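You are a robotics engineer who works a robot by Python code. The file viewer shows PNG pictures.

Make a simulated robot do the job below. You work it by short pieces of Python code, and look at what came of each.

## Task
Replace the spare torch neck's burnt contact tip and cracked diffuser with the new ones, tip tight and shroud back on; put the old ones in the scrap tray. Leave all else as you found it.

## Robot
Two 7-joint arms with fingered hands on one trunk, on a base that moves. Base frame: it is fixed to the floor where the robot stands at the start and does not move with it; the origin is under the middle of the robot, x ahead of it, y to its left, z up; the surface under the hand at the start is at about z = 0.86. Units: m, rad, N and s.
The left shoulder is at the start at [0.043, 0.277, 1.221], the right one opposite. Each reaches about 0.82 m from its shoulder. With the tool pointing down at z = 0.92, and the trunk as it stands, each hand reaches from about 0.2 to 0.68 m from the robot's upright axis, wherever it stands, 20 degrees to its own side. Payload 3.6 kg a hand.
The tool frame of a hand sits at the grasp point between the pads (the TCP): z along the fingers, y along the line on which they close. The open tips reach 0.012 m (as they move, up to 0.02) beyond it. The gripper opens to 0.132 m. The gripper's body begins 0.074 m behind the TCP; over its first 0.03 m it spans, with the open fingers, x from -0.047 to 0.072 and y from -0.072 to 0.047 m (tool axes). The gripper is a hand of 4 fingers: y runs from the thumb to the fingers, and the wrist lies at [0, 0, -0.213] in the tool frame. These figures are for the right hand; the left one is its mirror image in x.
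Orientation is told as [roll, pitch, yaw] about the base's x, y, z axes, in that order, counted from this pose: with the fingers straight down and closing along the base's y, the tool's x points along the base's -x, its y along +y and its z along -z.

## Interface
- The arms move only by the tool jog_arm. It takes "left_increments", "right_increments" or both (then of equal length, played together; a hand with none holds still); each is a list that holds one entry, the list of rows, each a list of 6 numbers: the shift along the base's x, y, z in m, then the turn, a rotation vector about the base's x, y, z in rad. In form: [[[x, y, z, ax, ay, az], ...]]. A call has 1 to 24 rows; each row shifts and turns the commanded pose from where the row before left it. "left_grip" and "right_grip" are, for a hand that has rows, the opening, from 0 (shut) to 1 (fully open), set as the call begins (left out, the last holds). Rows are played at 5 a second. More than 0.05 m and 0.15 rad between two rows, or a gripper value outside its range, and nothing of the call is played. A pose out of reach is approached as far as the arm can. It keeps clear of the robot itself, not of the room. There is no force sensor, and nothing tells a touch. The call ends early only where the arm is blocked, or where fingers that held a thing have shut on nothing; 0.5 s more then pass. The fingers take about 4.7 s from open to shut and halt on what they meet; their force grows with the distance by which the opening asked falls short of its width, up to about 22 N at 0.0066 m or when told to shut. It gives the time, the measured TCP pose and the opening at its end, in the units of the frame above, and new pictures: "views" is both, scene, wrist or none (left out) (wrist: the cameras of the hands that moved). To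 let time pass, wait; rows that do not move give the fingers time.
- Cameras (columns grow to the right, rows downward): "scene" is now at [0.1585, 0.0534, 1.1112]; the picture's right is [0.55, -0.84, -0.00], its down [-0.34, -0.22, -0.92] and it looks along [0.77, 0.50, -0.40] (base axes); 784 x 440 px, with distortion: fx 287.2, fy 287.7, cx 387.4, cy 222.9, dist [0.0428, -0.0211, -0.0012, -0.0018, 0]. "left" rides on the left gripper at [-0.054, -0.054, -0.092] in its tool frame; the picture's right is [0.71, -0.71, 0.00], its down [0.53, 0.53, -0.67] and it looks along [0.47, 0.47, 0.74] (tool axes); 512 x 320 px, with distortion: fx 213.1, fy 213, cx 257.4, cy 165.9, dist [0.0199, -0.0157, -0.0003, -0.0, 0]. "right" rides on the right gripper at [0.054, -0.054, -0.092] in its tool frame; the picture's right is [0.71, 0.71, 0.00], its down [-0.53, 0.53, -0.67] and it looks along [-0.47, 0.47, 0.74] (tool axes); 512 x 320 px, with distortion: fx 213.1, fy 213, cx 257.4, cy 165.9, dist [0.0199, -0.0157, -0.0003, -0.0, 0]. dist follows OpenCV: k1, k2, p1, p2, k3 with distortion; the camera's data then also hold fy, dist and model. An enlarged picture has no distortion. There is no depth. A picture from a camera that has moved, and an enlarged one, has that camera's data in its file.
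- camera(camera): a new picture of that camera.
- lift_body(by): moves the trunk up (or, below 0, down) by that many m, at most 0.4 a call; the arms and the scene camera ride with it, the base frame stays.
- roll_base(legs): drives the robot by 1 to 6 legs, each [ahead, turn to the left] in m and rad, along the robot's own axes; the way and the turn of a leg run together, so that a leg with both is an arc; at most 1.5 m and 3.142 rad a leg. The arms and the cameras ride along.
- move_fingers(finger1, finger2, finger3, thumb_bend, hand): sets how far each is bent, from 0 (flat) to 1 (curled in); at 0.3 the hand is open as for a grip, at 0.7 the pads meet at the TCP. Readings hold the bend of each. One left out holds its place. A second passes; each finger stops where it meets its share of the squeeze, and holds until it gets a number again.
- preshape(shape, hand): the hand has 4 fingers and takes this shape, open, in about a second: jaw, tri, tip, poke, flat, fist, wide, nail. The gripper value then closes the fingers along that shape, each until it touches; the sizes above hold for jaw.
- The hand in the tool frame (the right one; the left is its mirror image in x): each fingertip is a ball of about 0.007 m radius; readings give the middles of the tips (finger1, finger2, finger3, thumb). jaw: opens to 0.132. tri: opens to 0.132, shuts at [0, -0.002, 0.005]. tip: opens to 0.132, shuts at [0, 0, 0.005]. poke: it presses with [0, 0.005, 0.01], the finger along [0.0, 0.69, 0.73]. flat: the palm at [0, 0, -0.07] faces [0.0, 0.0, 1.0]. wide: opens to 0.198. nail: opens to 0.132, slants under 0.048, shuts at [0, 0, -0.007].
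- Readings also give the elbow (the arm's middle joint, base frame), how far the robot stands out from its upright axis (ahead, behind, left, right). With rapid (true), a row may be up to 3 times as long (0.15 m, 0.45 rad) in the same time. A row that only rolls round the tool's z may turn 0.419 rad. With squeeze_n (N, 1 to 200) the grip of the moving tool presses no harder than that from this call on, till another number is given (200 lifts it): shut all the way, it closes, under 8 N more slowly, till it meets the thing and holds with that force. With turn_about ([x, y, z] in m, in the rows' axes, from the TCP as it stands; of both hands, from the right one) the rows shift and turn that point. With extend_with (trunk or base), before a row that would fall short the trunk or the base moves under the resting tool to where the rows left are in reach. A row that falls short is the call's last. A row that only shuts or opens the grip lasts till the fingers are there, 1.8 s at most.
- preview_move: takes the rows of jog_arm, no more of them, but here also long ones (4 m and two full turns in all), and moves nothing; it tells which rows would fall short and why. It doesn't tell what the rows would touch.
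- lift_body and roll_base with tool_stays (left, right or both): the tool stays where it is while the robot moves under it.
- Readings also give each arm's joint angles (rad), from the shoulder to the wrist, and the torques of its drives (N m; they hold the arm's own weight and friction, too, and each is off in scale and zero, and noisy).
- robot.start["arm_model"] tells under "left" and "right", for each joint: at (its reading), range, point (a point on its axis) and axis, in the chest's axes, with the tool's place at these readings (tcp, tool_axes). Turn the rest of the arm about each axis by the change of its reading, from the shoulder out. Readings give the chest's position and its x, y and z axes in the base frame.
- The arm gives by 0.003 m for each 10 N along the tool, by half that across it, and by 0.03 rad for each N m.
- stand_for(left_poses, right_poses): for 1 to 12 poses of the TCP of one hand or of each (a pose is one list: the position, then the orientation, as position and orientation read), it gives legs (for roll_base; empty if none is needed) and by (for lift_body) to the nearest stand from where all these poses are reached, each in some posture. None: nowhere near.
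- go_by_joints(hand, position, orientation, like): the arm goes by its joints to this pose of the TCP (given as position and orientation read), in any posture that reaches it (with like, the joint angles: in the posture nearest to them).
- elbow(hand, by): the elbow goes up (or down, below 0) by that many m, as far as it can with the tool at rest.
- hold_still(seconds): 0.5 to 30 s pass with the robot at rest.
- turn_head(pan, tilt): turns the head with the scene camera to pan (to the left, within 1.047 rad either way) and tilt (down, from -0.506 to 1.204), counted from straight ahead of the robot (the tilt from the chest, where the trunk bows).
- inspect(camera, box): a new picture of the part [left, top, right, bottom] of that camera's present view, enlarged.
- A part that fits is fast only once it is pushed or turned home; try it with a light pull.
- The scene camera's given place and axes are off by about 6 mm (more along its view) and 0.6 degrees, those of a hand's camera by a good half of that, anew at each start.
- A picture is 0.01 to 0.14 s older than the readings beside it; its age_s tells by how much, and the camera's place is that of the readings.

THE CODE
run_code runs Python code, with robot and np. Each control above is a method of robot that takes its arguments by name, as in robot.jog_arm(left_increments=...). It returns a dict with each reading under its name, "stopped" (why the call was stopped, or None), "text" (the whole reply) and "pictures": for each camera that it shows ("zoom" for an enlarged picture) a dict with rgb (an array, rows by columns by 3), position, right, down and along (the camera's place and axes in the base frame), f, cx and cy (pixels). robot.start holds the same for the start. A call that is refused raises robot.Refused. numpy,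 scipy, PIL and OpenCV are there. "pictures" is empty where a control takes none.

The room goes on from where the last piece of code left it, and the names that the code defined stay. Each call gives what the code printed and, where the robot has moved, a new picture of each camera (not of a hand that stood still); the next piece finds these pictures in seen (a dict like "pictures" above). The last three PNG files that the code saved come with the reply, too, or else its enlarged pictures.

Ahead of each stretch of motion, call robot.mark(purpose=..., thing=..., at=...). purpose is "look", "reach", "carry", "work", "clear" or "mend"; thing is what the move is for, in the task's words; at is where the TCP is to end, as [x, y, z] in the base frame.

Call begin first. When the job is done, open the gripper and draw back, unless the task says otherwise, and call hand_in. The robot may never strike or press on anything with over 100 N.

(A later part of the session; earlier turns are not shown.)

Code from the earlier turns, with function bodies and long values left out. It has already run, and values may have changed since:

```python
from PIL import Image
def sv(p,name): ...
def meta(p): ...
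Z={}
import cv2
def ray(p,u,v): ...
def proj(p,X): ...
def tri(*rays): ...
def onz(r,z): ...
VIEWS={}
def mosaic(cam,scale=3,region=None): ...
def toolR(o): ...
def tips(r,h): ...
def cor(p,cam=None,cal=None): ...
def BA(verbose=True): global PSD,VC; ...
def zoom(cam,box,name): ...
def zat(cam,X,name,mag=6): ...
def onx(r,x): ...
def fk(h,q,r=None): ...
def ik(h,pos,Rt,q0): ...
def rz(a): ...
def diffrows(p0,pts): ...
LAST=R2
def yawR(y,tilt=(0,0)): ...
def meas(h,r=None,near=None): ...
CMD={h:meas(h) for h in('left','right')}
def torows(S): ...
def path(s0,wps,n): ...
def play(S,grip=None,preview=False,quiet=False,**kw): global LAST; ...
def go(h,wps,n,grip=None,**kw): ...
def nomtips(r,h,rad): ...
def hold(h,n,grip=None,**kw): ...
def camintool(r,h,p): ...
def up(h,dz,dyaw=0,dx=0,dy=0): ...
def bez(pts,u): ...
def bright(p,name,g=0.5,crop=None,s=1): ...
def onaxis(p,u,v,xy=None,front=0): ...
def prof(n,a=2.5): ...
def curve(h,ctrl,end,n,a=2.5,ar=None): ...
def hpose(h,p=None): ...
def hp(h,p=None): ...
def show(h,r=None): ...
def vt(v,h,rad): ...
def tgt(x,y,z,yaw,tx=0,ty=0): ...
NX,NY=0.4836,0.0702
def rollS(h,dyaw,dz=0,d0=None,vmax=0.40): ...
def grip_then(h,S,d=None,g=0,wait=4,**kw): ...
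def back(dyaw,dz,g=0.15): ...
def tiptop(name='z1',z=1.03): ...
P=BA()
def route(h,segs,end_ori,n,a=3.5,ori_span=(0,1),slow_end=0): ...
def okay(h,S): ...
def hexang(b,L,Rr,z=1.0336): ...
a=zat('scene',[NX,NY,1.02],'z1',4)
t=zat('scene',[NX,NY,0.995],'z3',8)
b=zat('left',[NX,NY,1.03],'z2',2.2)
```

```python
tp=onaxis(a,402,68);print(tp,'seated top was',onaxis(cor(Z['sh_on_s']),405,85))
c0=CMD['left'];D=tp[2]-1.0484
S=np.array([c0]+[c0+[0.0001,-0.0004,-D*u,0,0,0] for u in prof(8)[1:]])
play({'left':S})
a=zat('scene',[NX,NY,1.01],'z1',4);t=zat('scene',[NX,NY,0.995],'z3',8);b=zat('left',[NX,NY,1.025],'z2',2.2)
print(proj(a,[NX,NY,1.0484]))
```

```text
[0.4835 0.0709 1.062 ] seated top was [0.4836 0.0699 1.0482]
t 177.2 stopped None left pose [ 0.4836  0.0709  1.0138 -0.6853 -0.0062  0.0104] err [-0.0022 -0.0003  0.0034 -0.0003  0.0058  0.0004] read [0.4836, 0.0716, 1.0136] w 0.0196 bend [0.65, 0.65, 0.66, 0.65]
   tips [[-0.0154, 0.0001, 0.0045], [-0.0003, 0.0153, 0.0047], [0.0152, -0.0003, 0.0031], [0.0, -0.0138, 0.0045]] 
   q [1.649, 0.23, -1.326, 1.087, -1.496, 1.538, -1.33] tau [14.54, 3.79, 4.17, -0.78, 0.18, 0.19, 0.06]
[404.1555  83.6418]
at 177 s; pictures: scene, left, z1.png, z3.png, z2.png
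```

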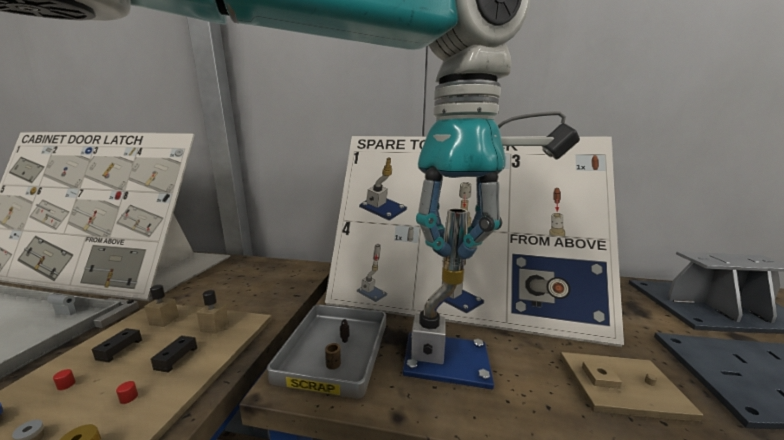

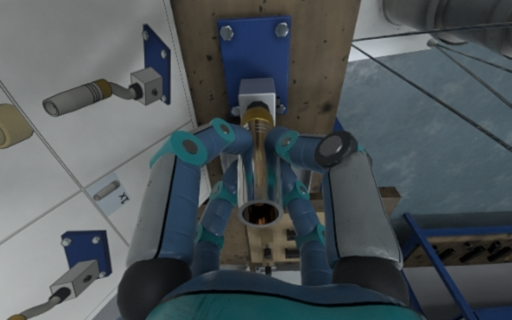

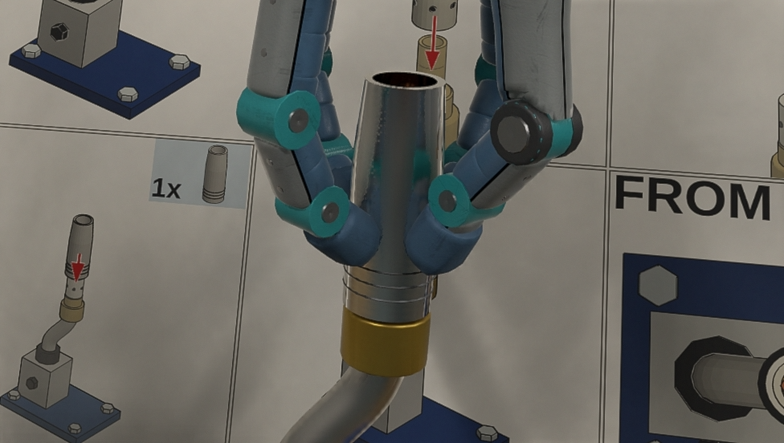

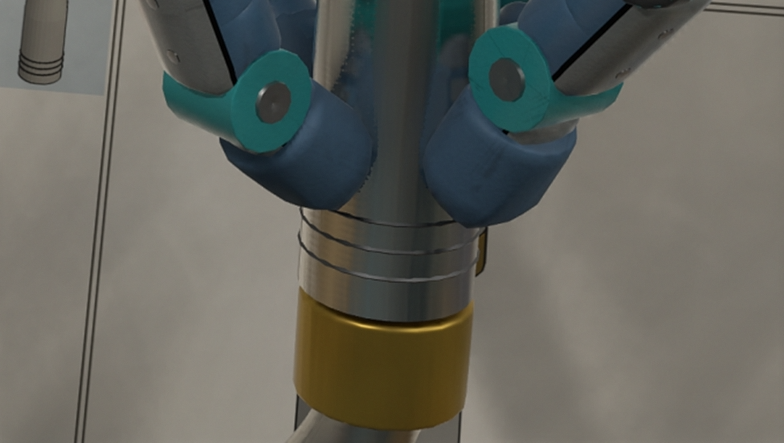

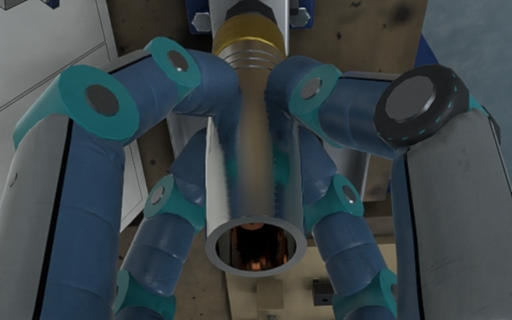

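```python
go('left',[up('left',-0.006)],5)
a=zat('scene',[NX,NY,1.01],'z1',4);t=zat('scene',[NX,NY,0.995],'z3',8);b=zat('left',[NX,NY,1.025],'z2',2.2)
print(proj(a,[NX,NY,1.0482]))
```

```text
t 178.7 stopped None left pose [ 0.4846  0.0705  1.0115 -0.6841 -0.0066  0.0073] err [-0.0012 -0.0007  0.007   0.0009  0.0054 -0.0027] read [0.4837, 0.072, 1.0126] w 0.0196 bend [0.66, 0.65, 0.66, 0.65]
   tips [[-0.0154, 0.0001, 0.0045], [-0.0003, 0.0153, 0.0047], [0.0152, -0.0003, 0.0031], [0.0, -0.0138, 0.0045]] 
   q [1.646, 0.227, -1.328, 1.082, -1.499, 1.532, -1.333] tau [11.53, 2.72, 2.4, -0.46, 0.16, -0.04, 0.1]
[404.234   84.8939]
at 179 s; pictures: scene, z1.png, z3.png, z2.png
```

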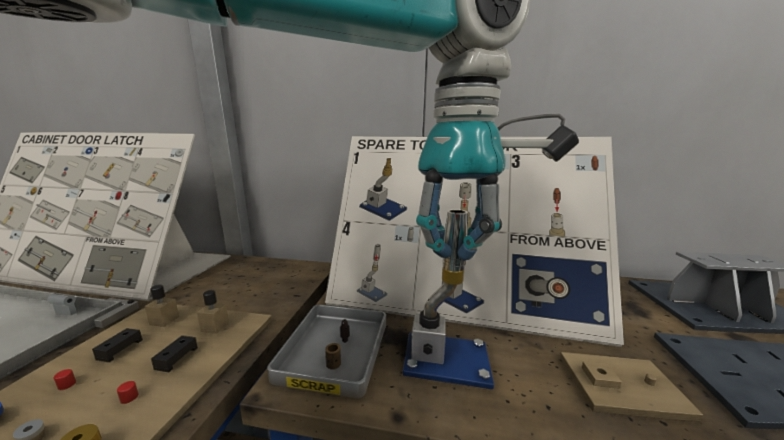

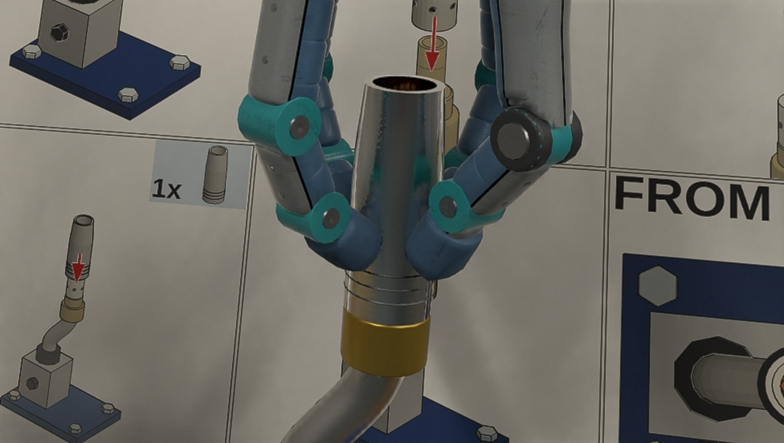

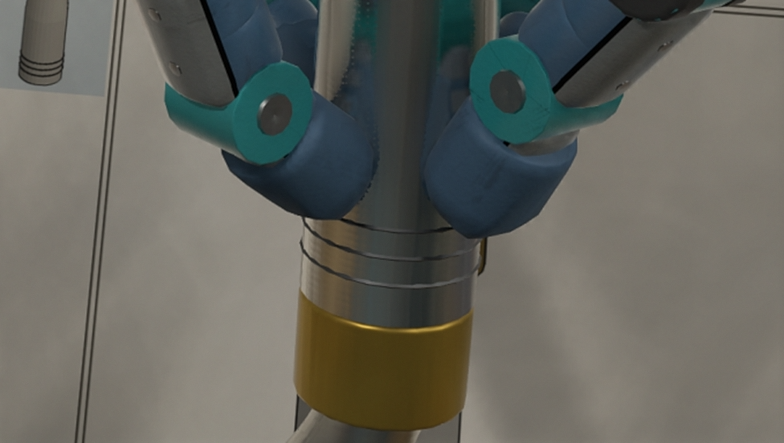

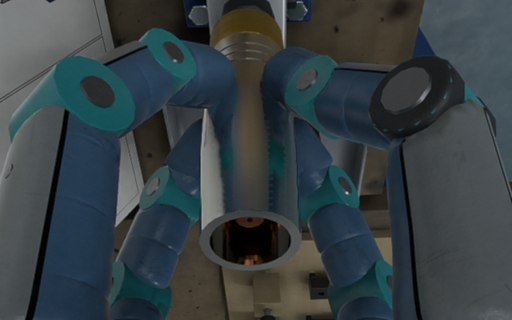

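```python
go('left',[up('left',0.0088)],5)
a=zat('scene',[NX,NY,1.01],'z1',4);t=zat('scene',[NX,NY,0.995],'z3',8)
print(proj(a,[NX,NY,1.0482]))
```

```text
t 180.2 stopped None left pose [ 0.4842  0.0709  1.0123 -0.6844 -0.006   0.0118] err [-0.0016 -0.0003 -0.0009  0.0006  0.006   0.0018] read [0.4843, 0.0714, 1.0139] w 0.0195 bend [0.66, 0.65, 0.66, 0.65]
   tips [[-0.0154, 0.0001, 0.0045], [-0.0003, 0.0153, 0.0047], [0.0152, -0.0003, 0.0031], [0.0, -0.0138, 0.0045]] 
   q [1.649, 0.229, -1.326, 1.082, -1.494, 1.538, -1.333] tau [18.34, 6.18, 6.94, -0.97, -0.02, -0.14, 0.09]
[404.7283  83.4159]
at 180 s; pictures: scene, z1.png, z3.png
```

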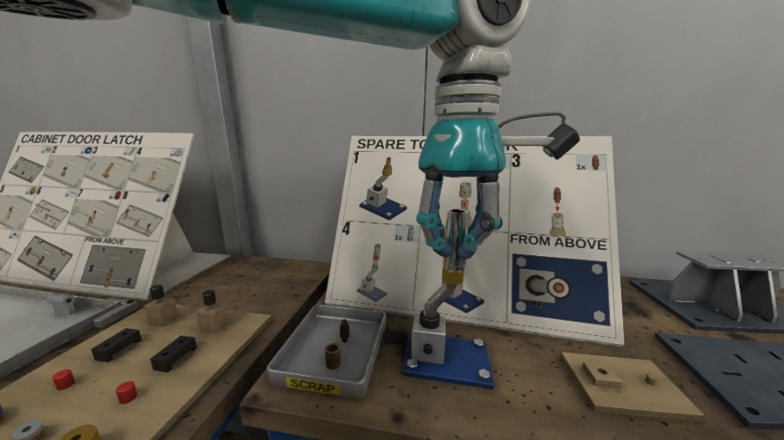

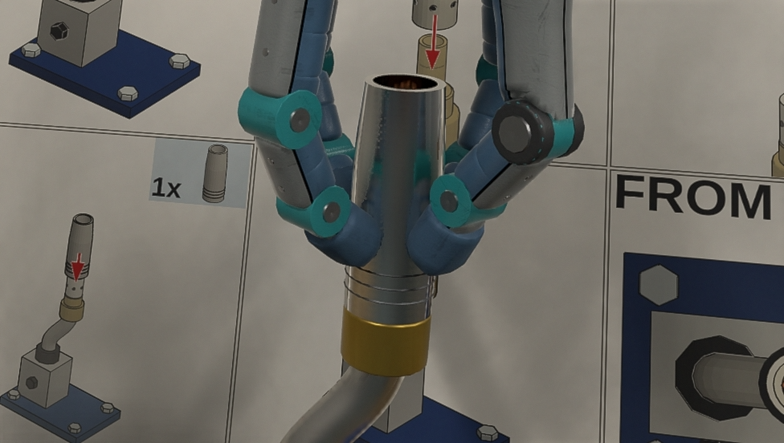

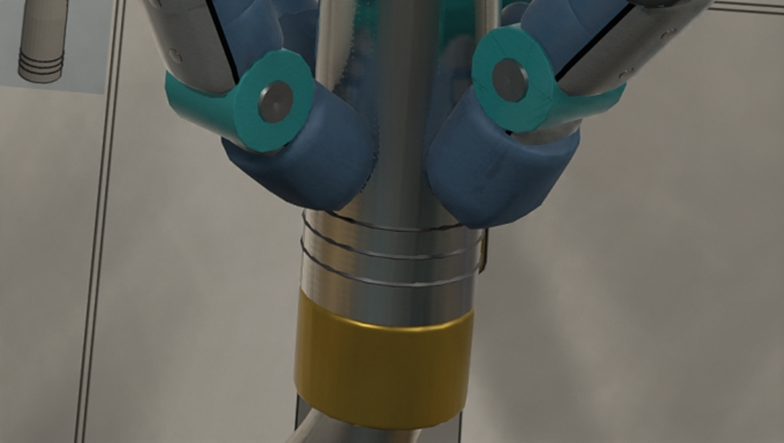

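```python
LP=[0.40,0.22,1.16]
robot.mark(purpose='clear',thing='shroud',at=LP)
c0=CMD['left'];c1=c0+[0,0,-0.002,0,0,0]
play({'left':np.array([c0]+[c1]*5)},{'left':0.42})
S=route('left',[[[c1[0],c1[1],1.065]],[[c1[0],c1[1],1.12],[0.45,0.14,1.15],LP]],[-0.3,0,0],12)
if LAST['left_grip_width']>0.04 and okay('left',S):
    play({'left':S})
    a=zat('scene',[NX,NY,1.005],'z1',4.5);print(proj(a,[NX,NY,1.0482]))
    t=zat('scene',[0.45,0.2,0.88],'z3',4)
    VIEWS['end']=mosaic('scene',2);im=VIEWS['end']['rgb'].copy();c=cor(VIEWS['end'])
    for n,X in P.items():
        u,v=proj(c,X);cv2.drawMarker(im,(int(round(u)),int(round(v))),(0,255,0),cv2.MARKER_CROSS,8,1)
    Image.fromarray(im).save('end.png')
```

```text
t 181.7 stopped None left pose [ 0.4837  0.0717  1.0133 -0.6841 -0.0079  0.0084] err [-0.0021  0.0005  0.002   0.0009  0.0041 -0.0016] read [0.4844, 0.0721, 1.0147] w 0.0555 bend [0.53, 0.54, 0.54, 0.53]
   tips [[-0.0332, 0.0, 0.0046], [0.0001, 0.034, 0.0051], [0.0337, -0.0004, 0.0049], [-0.0008, -0.0335, 0.005]] 
   q [1.649, 0.232, -1.326, 1.087, -1.496, 1.538, -1.333] tau [14.6, 3.85, 4.69, -0.94, 0.1, 0.01, 0.09]
every row is in reach | max step 0.0301 0.037
t 184.5 stopped None left pose [ 0.3988  0.219   1.1622 -0.3011 -0.0016 -0.0022] err [-0.0012 -0.001   0.0022 -0.0011 -0.0016 -0.0022] read [0.3968, 0.2204, 1.1628] w 0.0558 bend [0.53, 0.53, 0.53, 0.53]
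   tips [[-0.0332, 0.0, 0.0046], [0.0001, 0.034, 0.0051], [0.0337, -0.0004, 0.0049], [-0.0008, -0.0335, 0.005]] 
   q [1.726, 0.824, -1.155, 1.653, -1.281, 1.756, -0.883] tau [13.97, 3.09, 5.2, -1.93, 0.15, 0.02, 0.12]
[407.2129  49.2448]
at 185 s; pictures: scene, left, z1.png, z3.png, end.png
```

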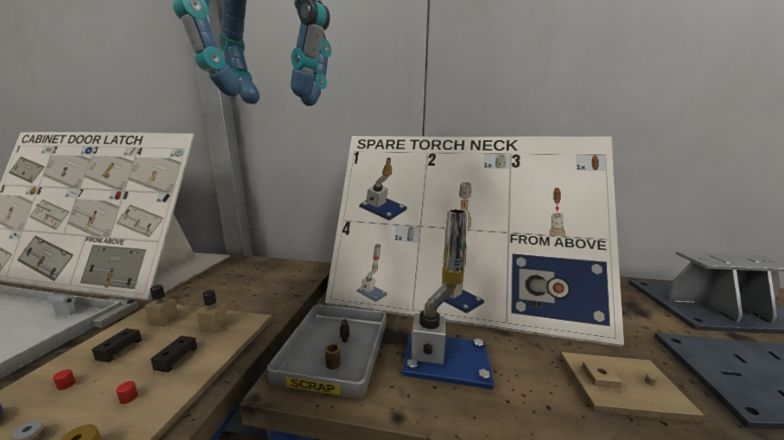

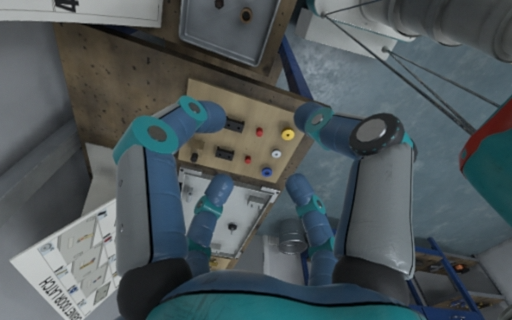

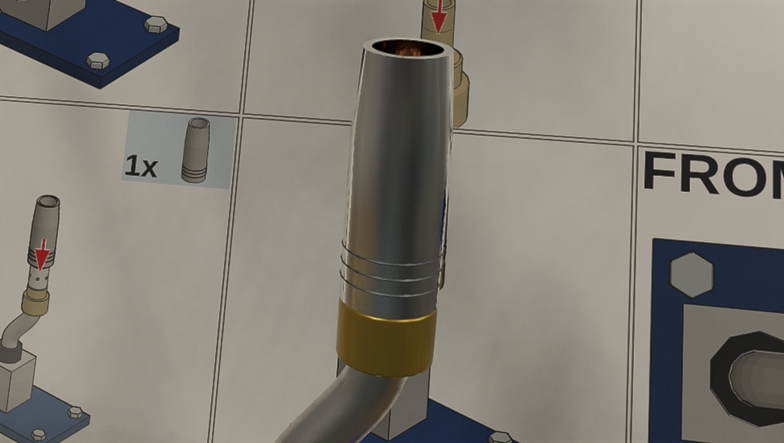

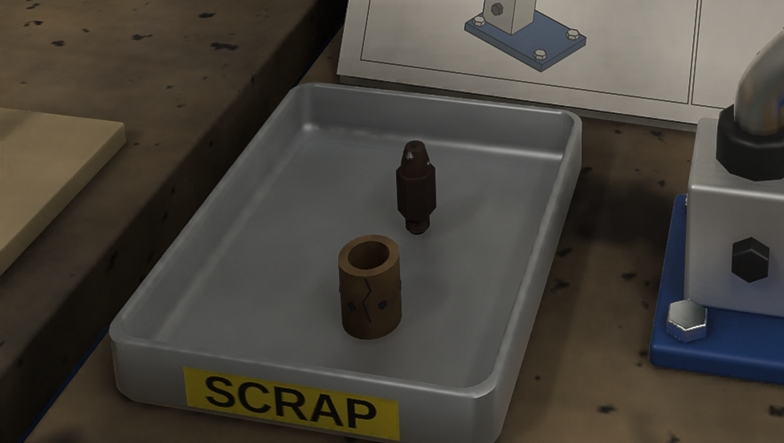

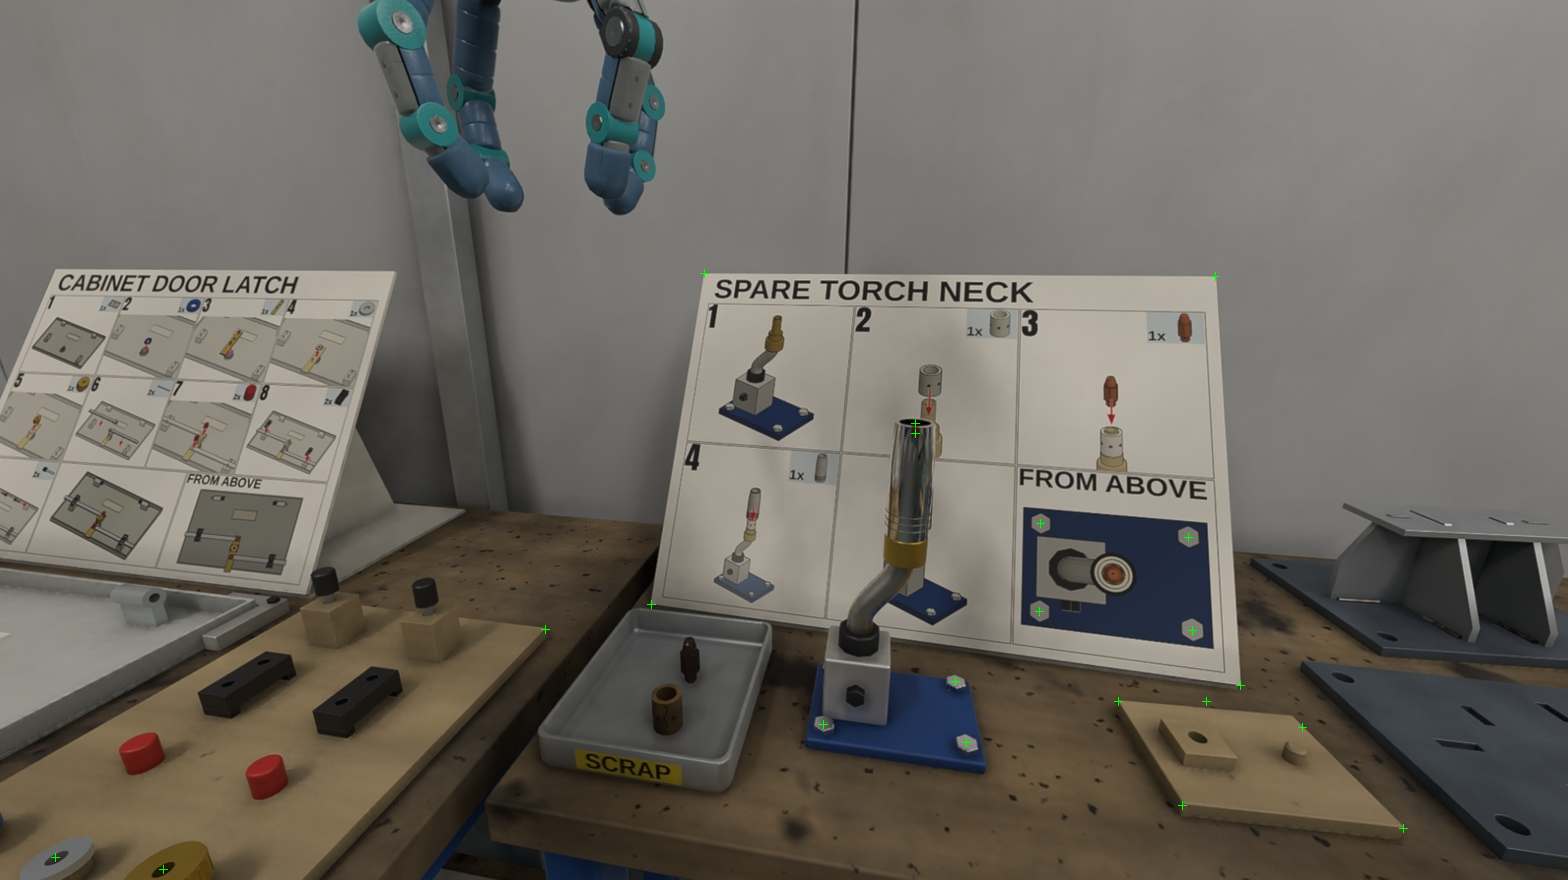

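Request:
hand_in()

```text
Handed in.
```

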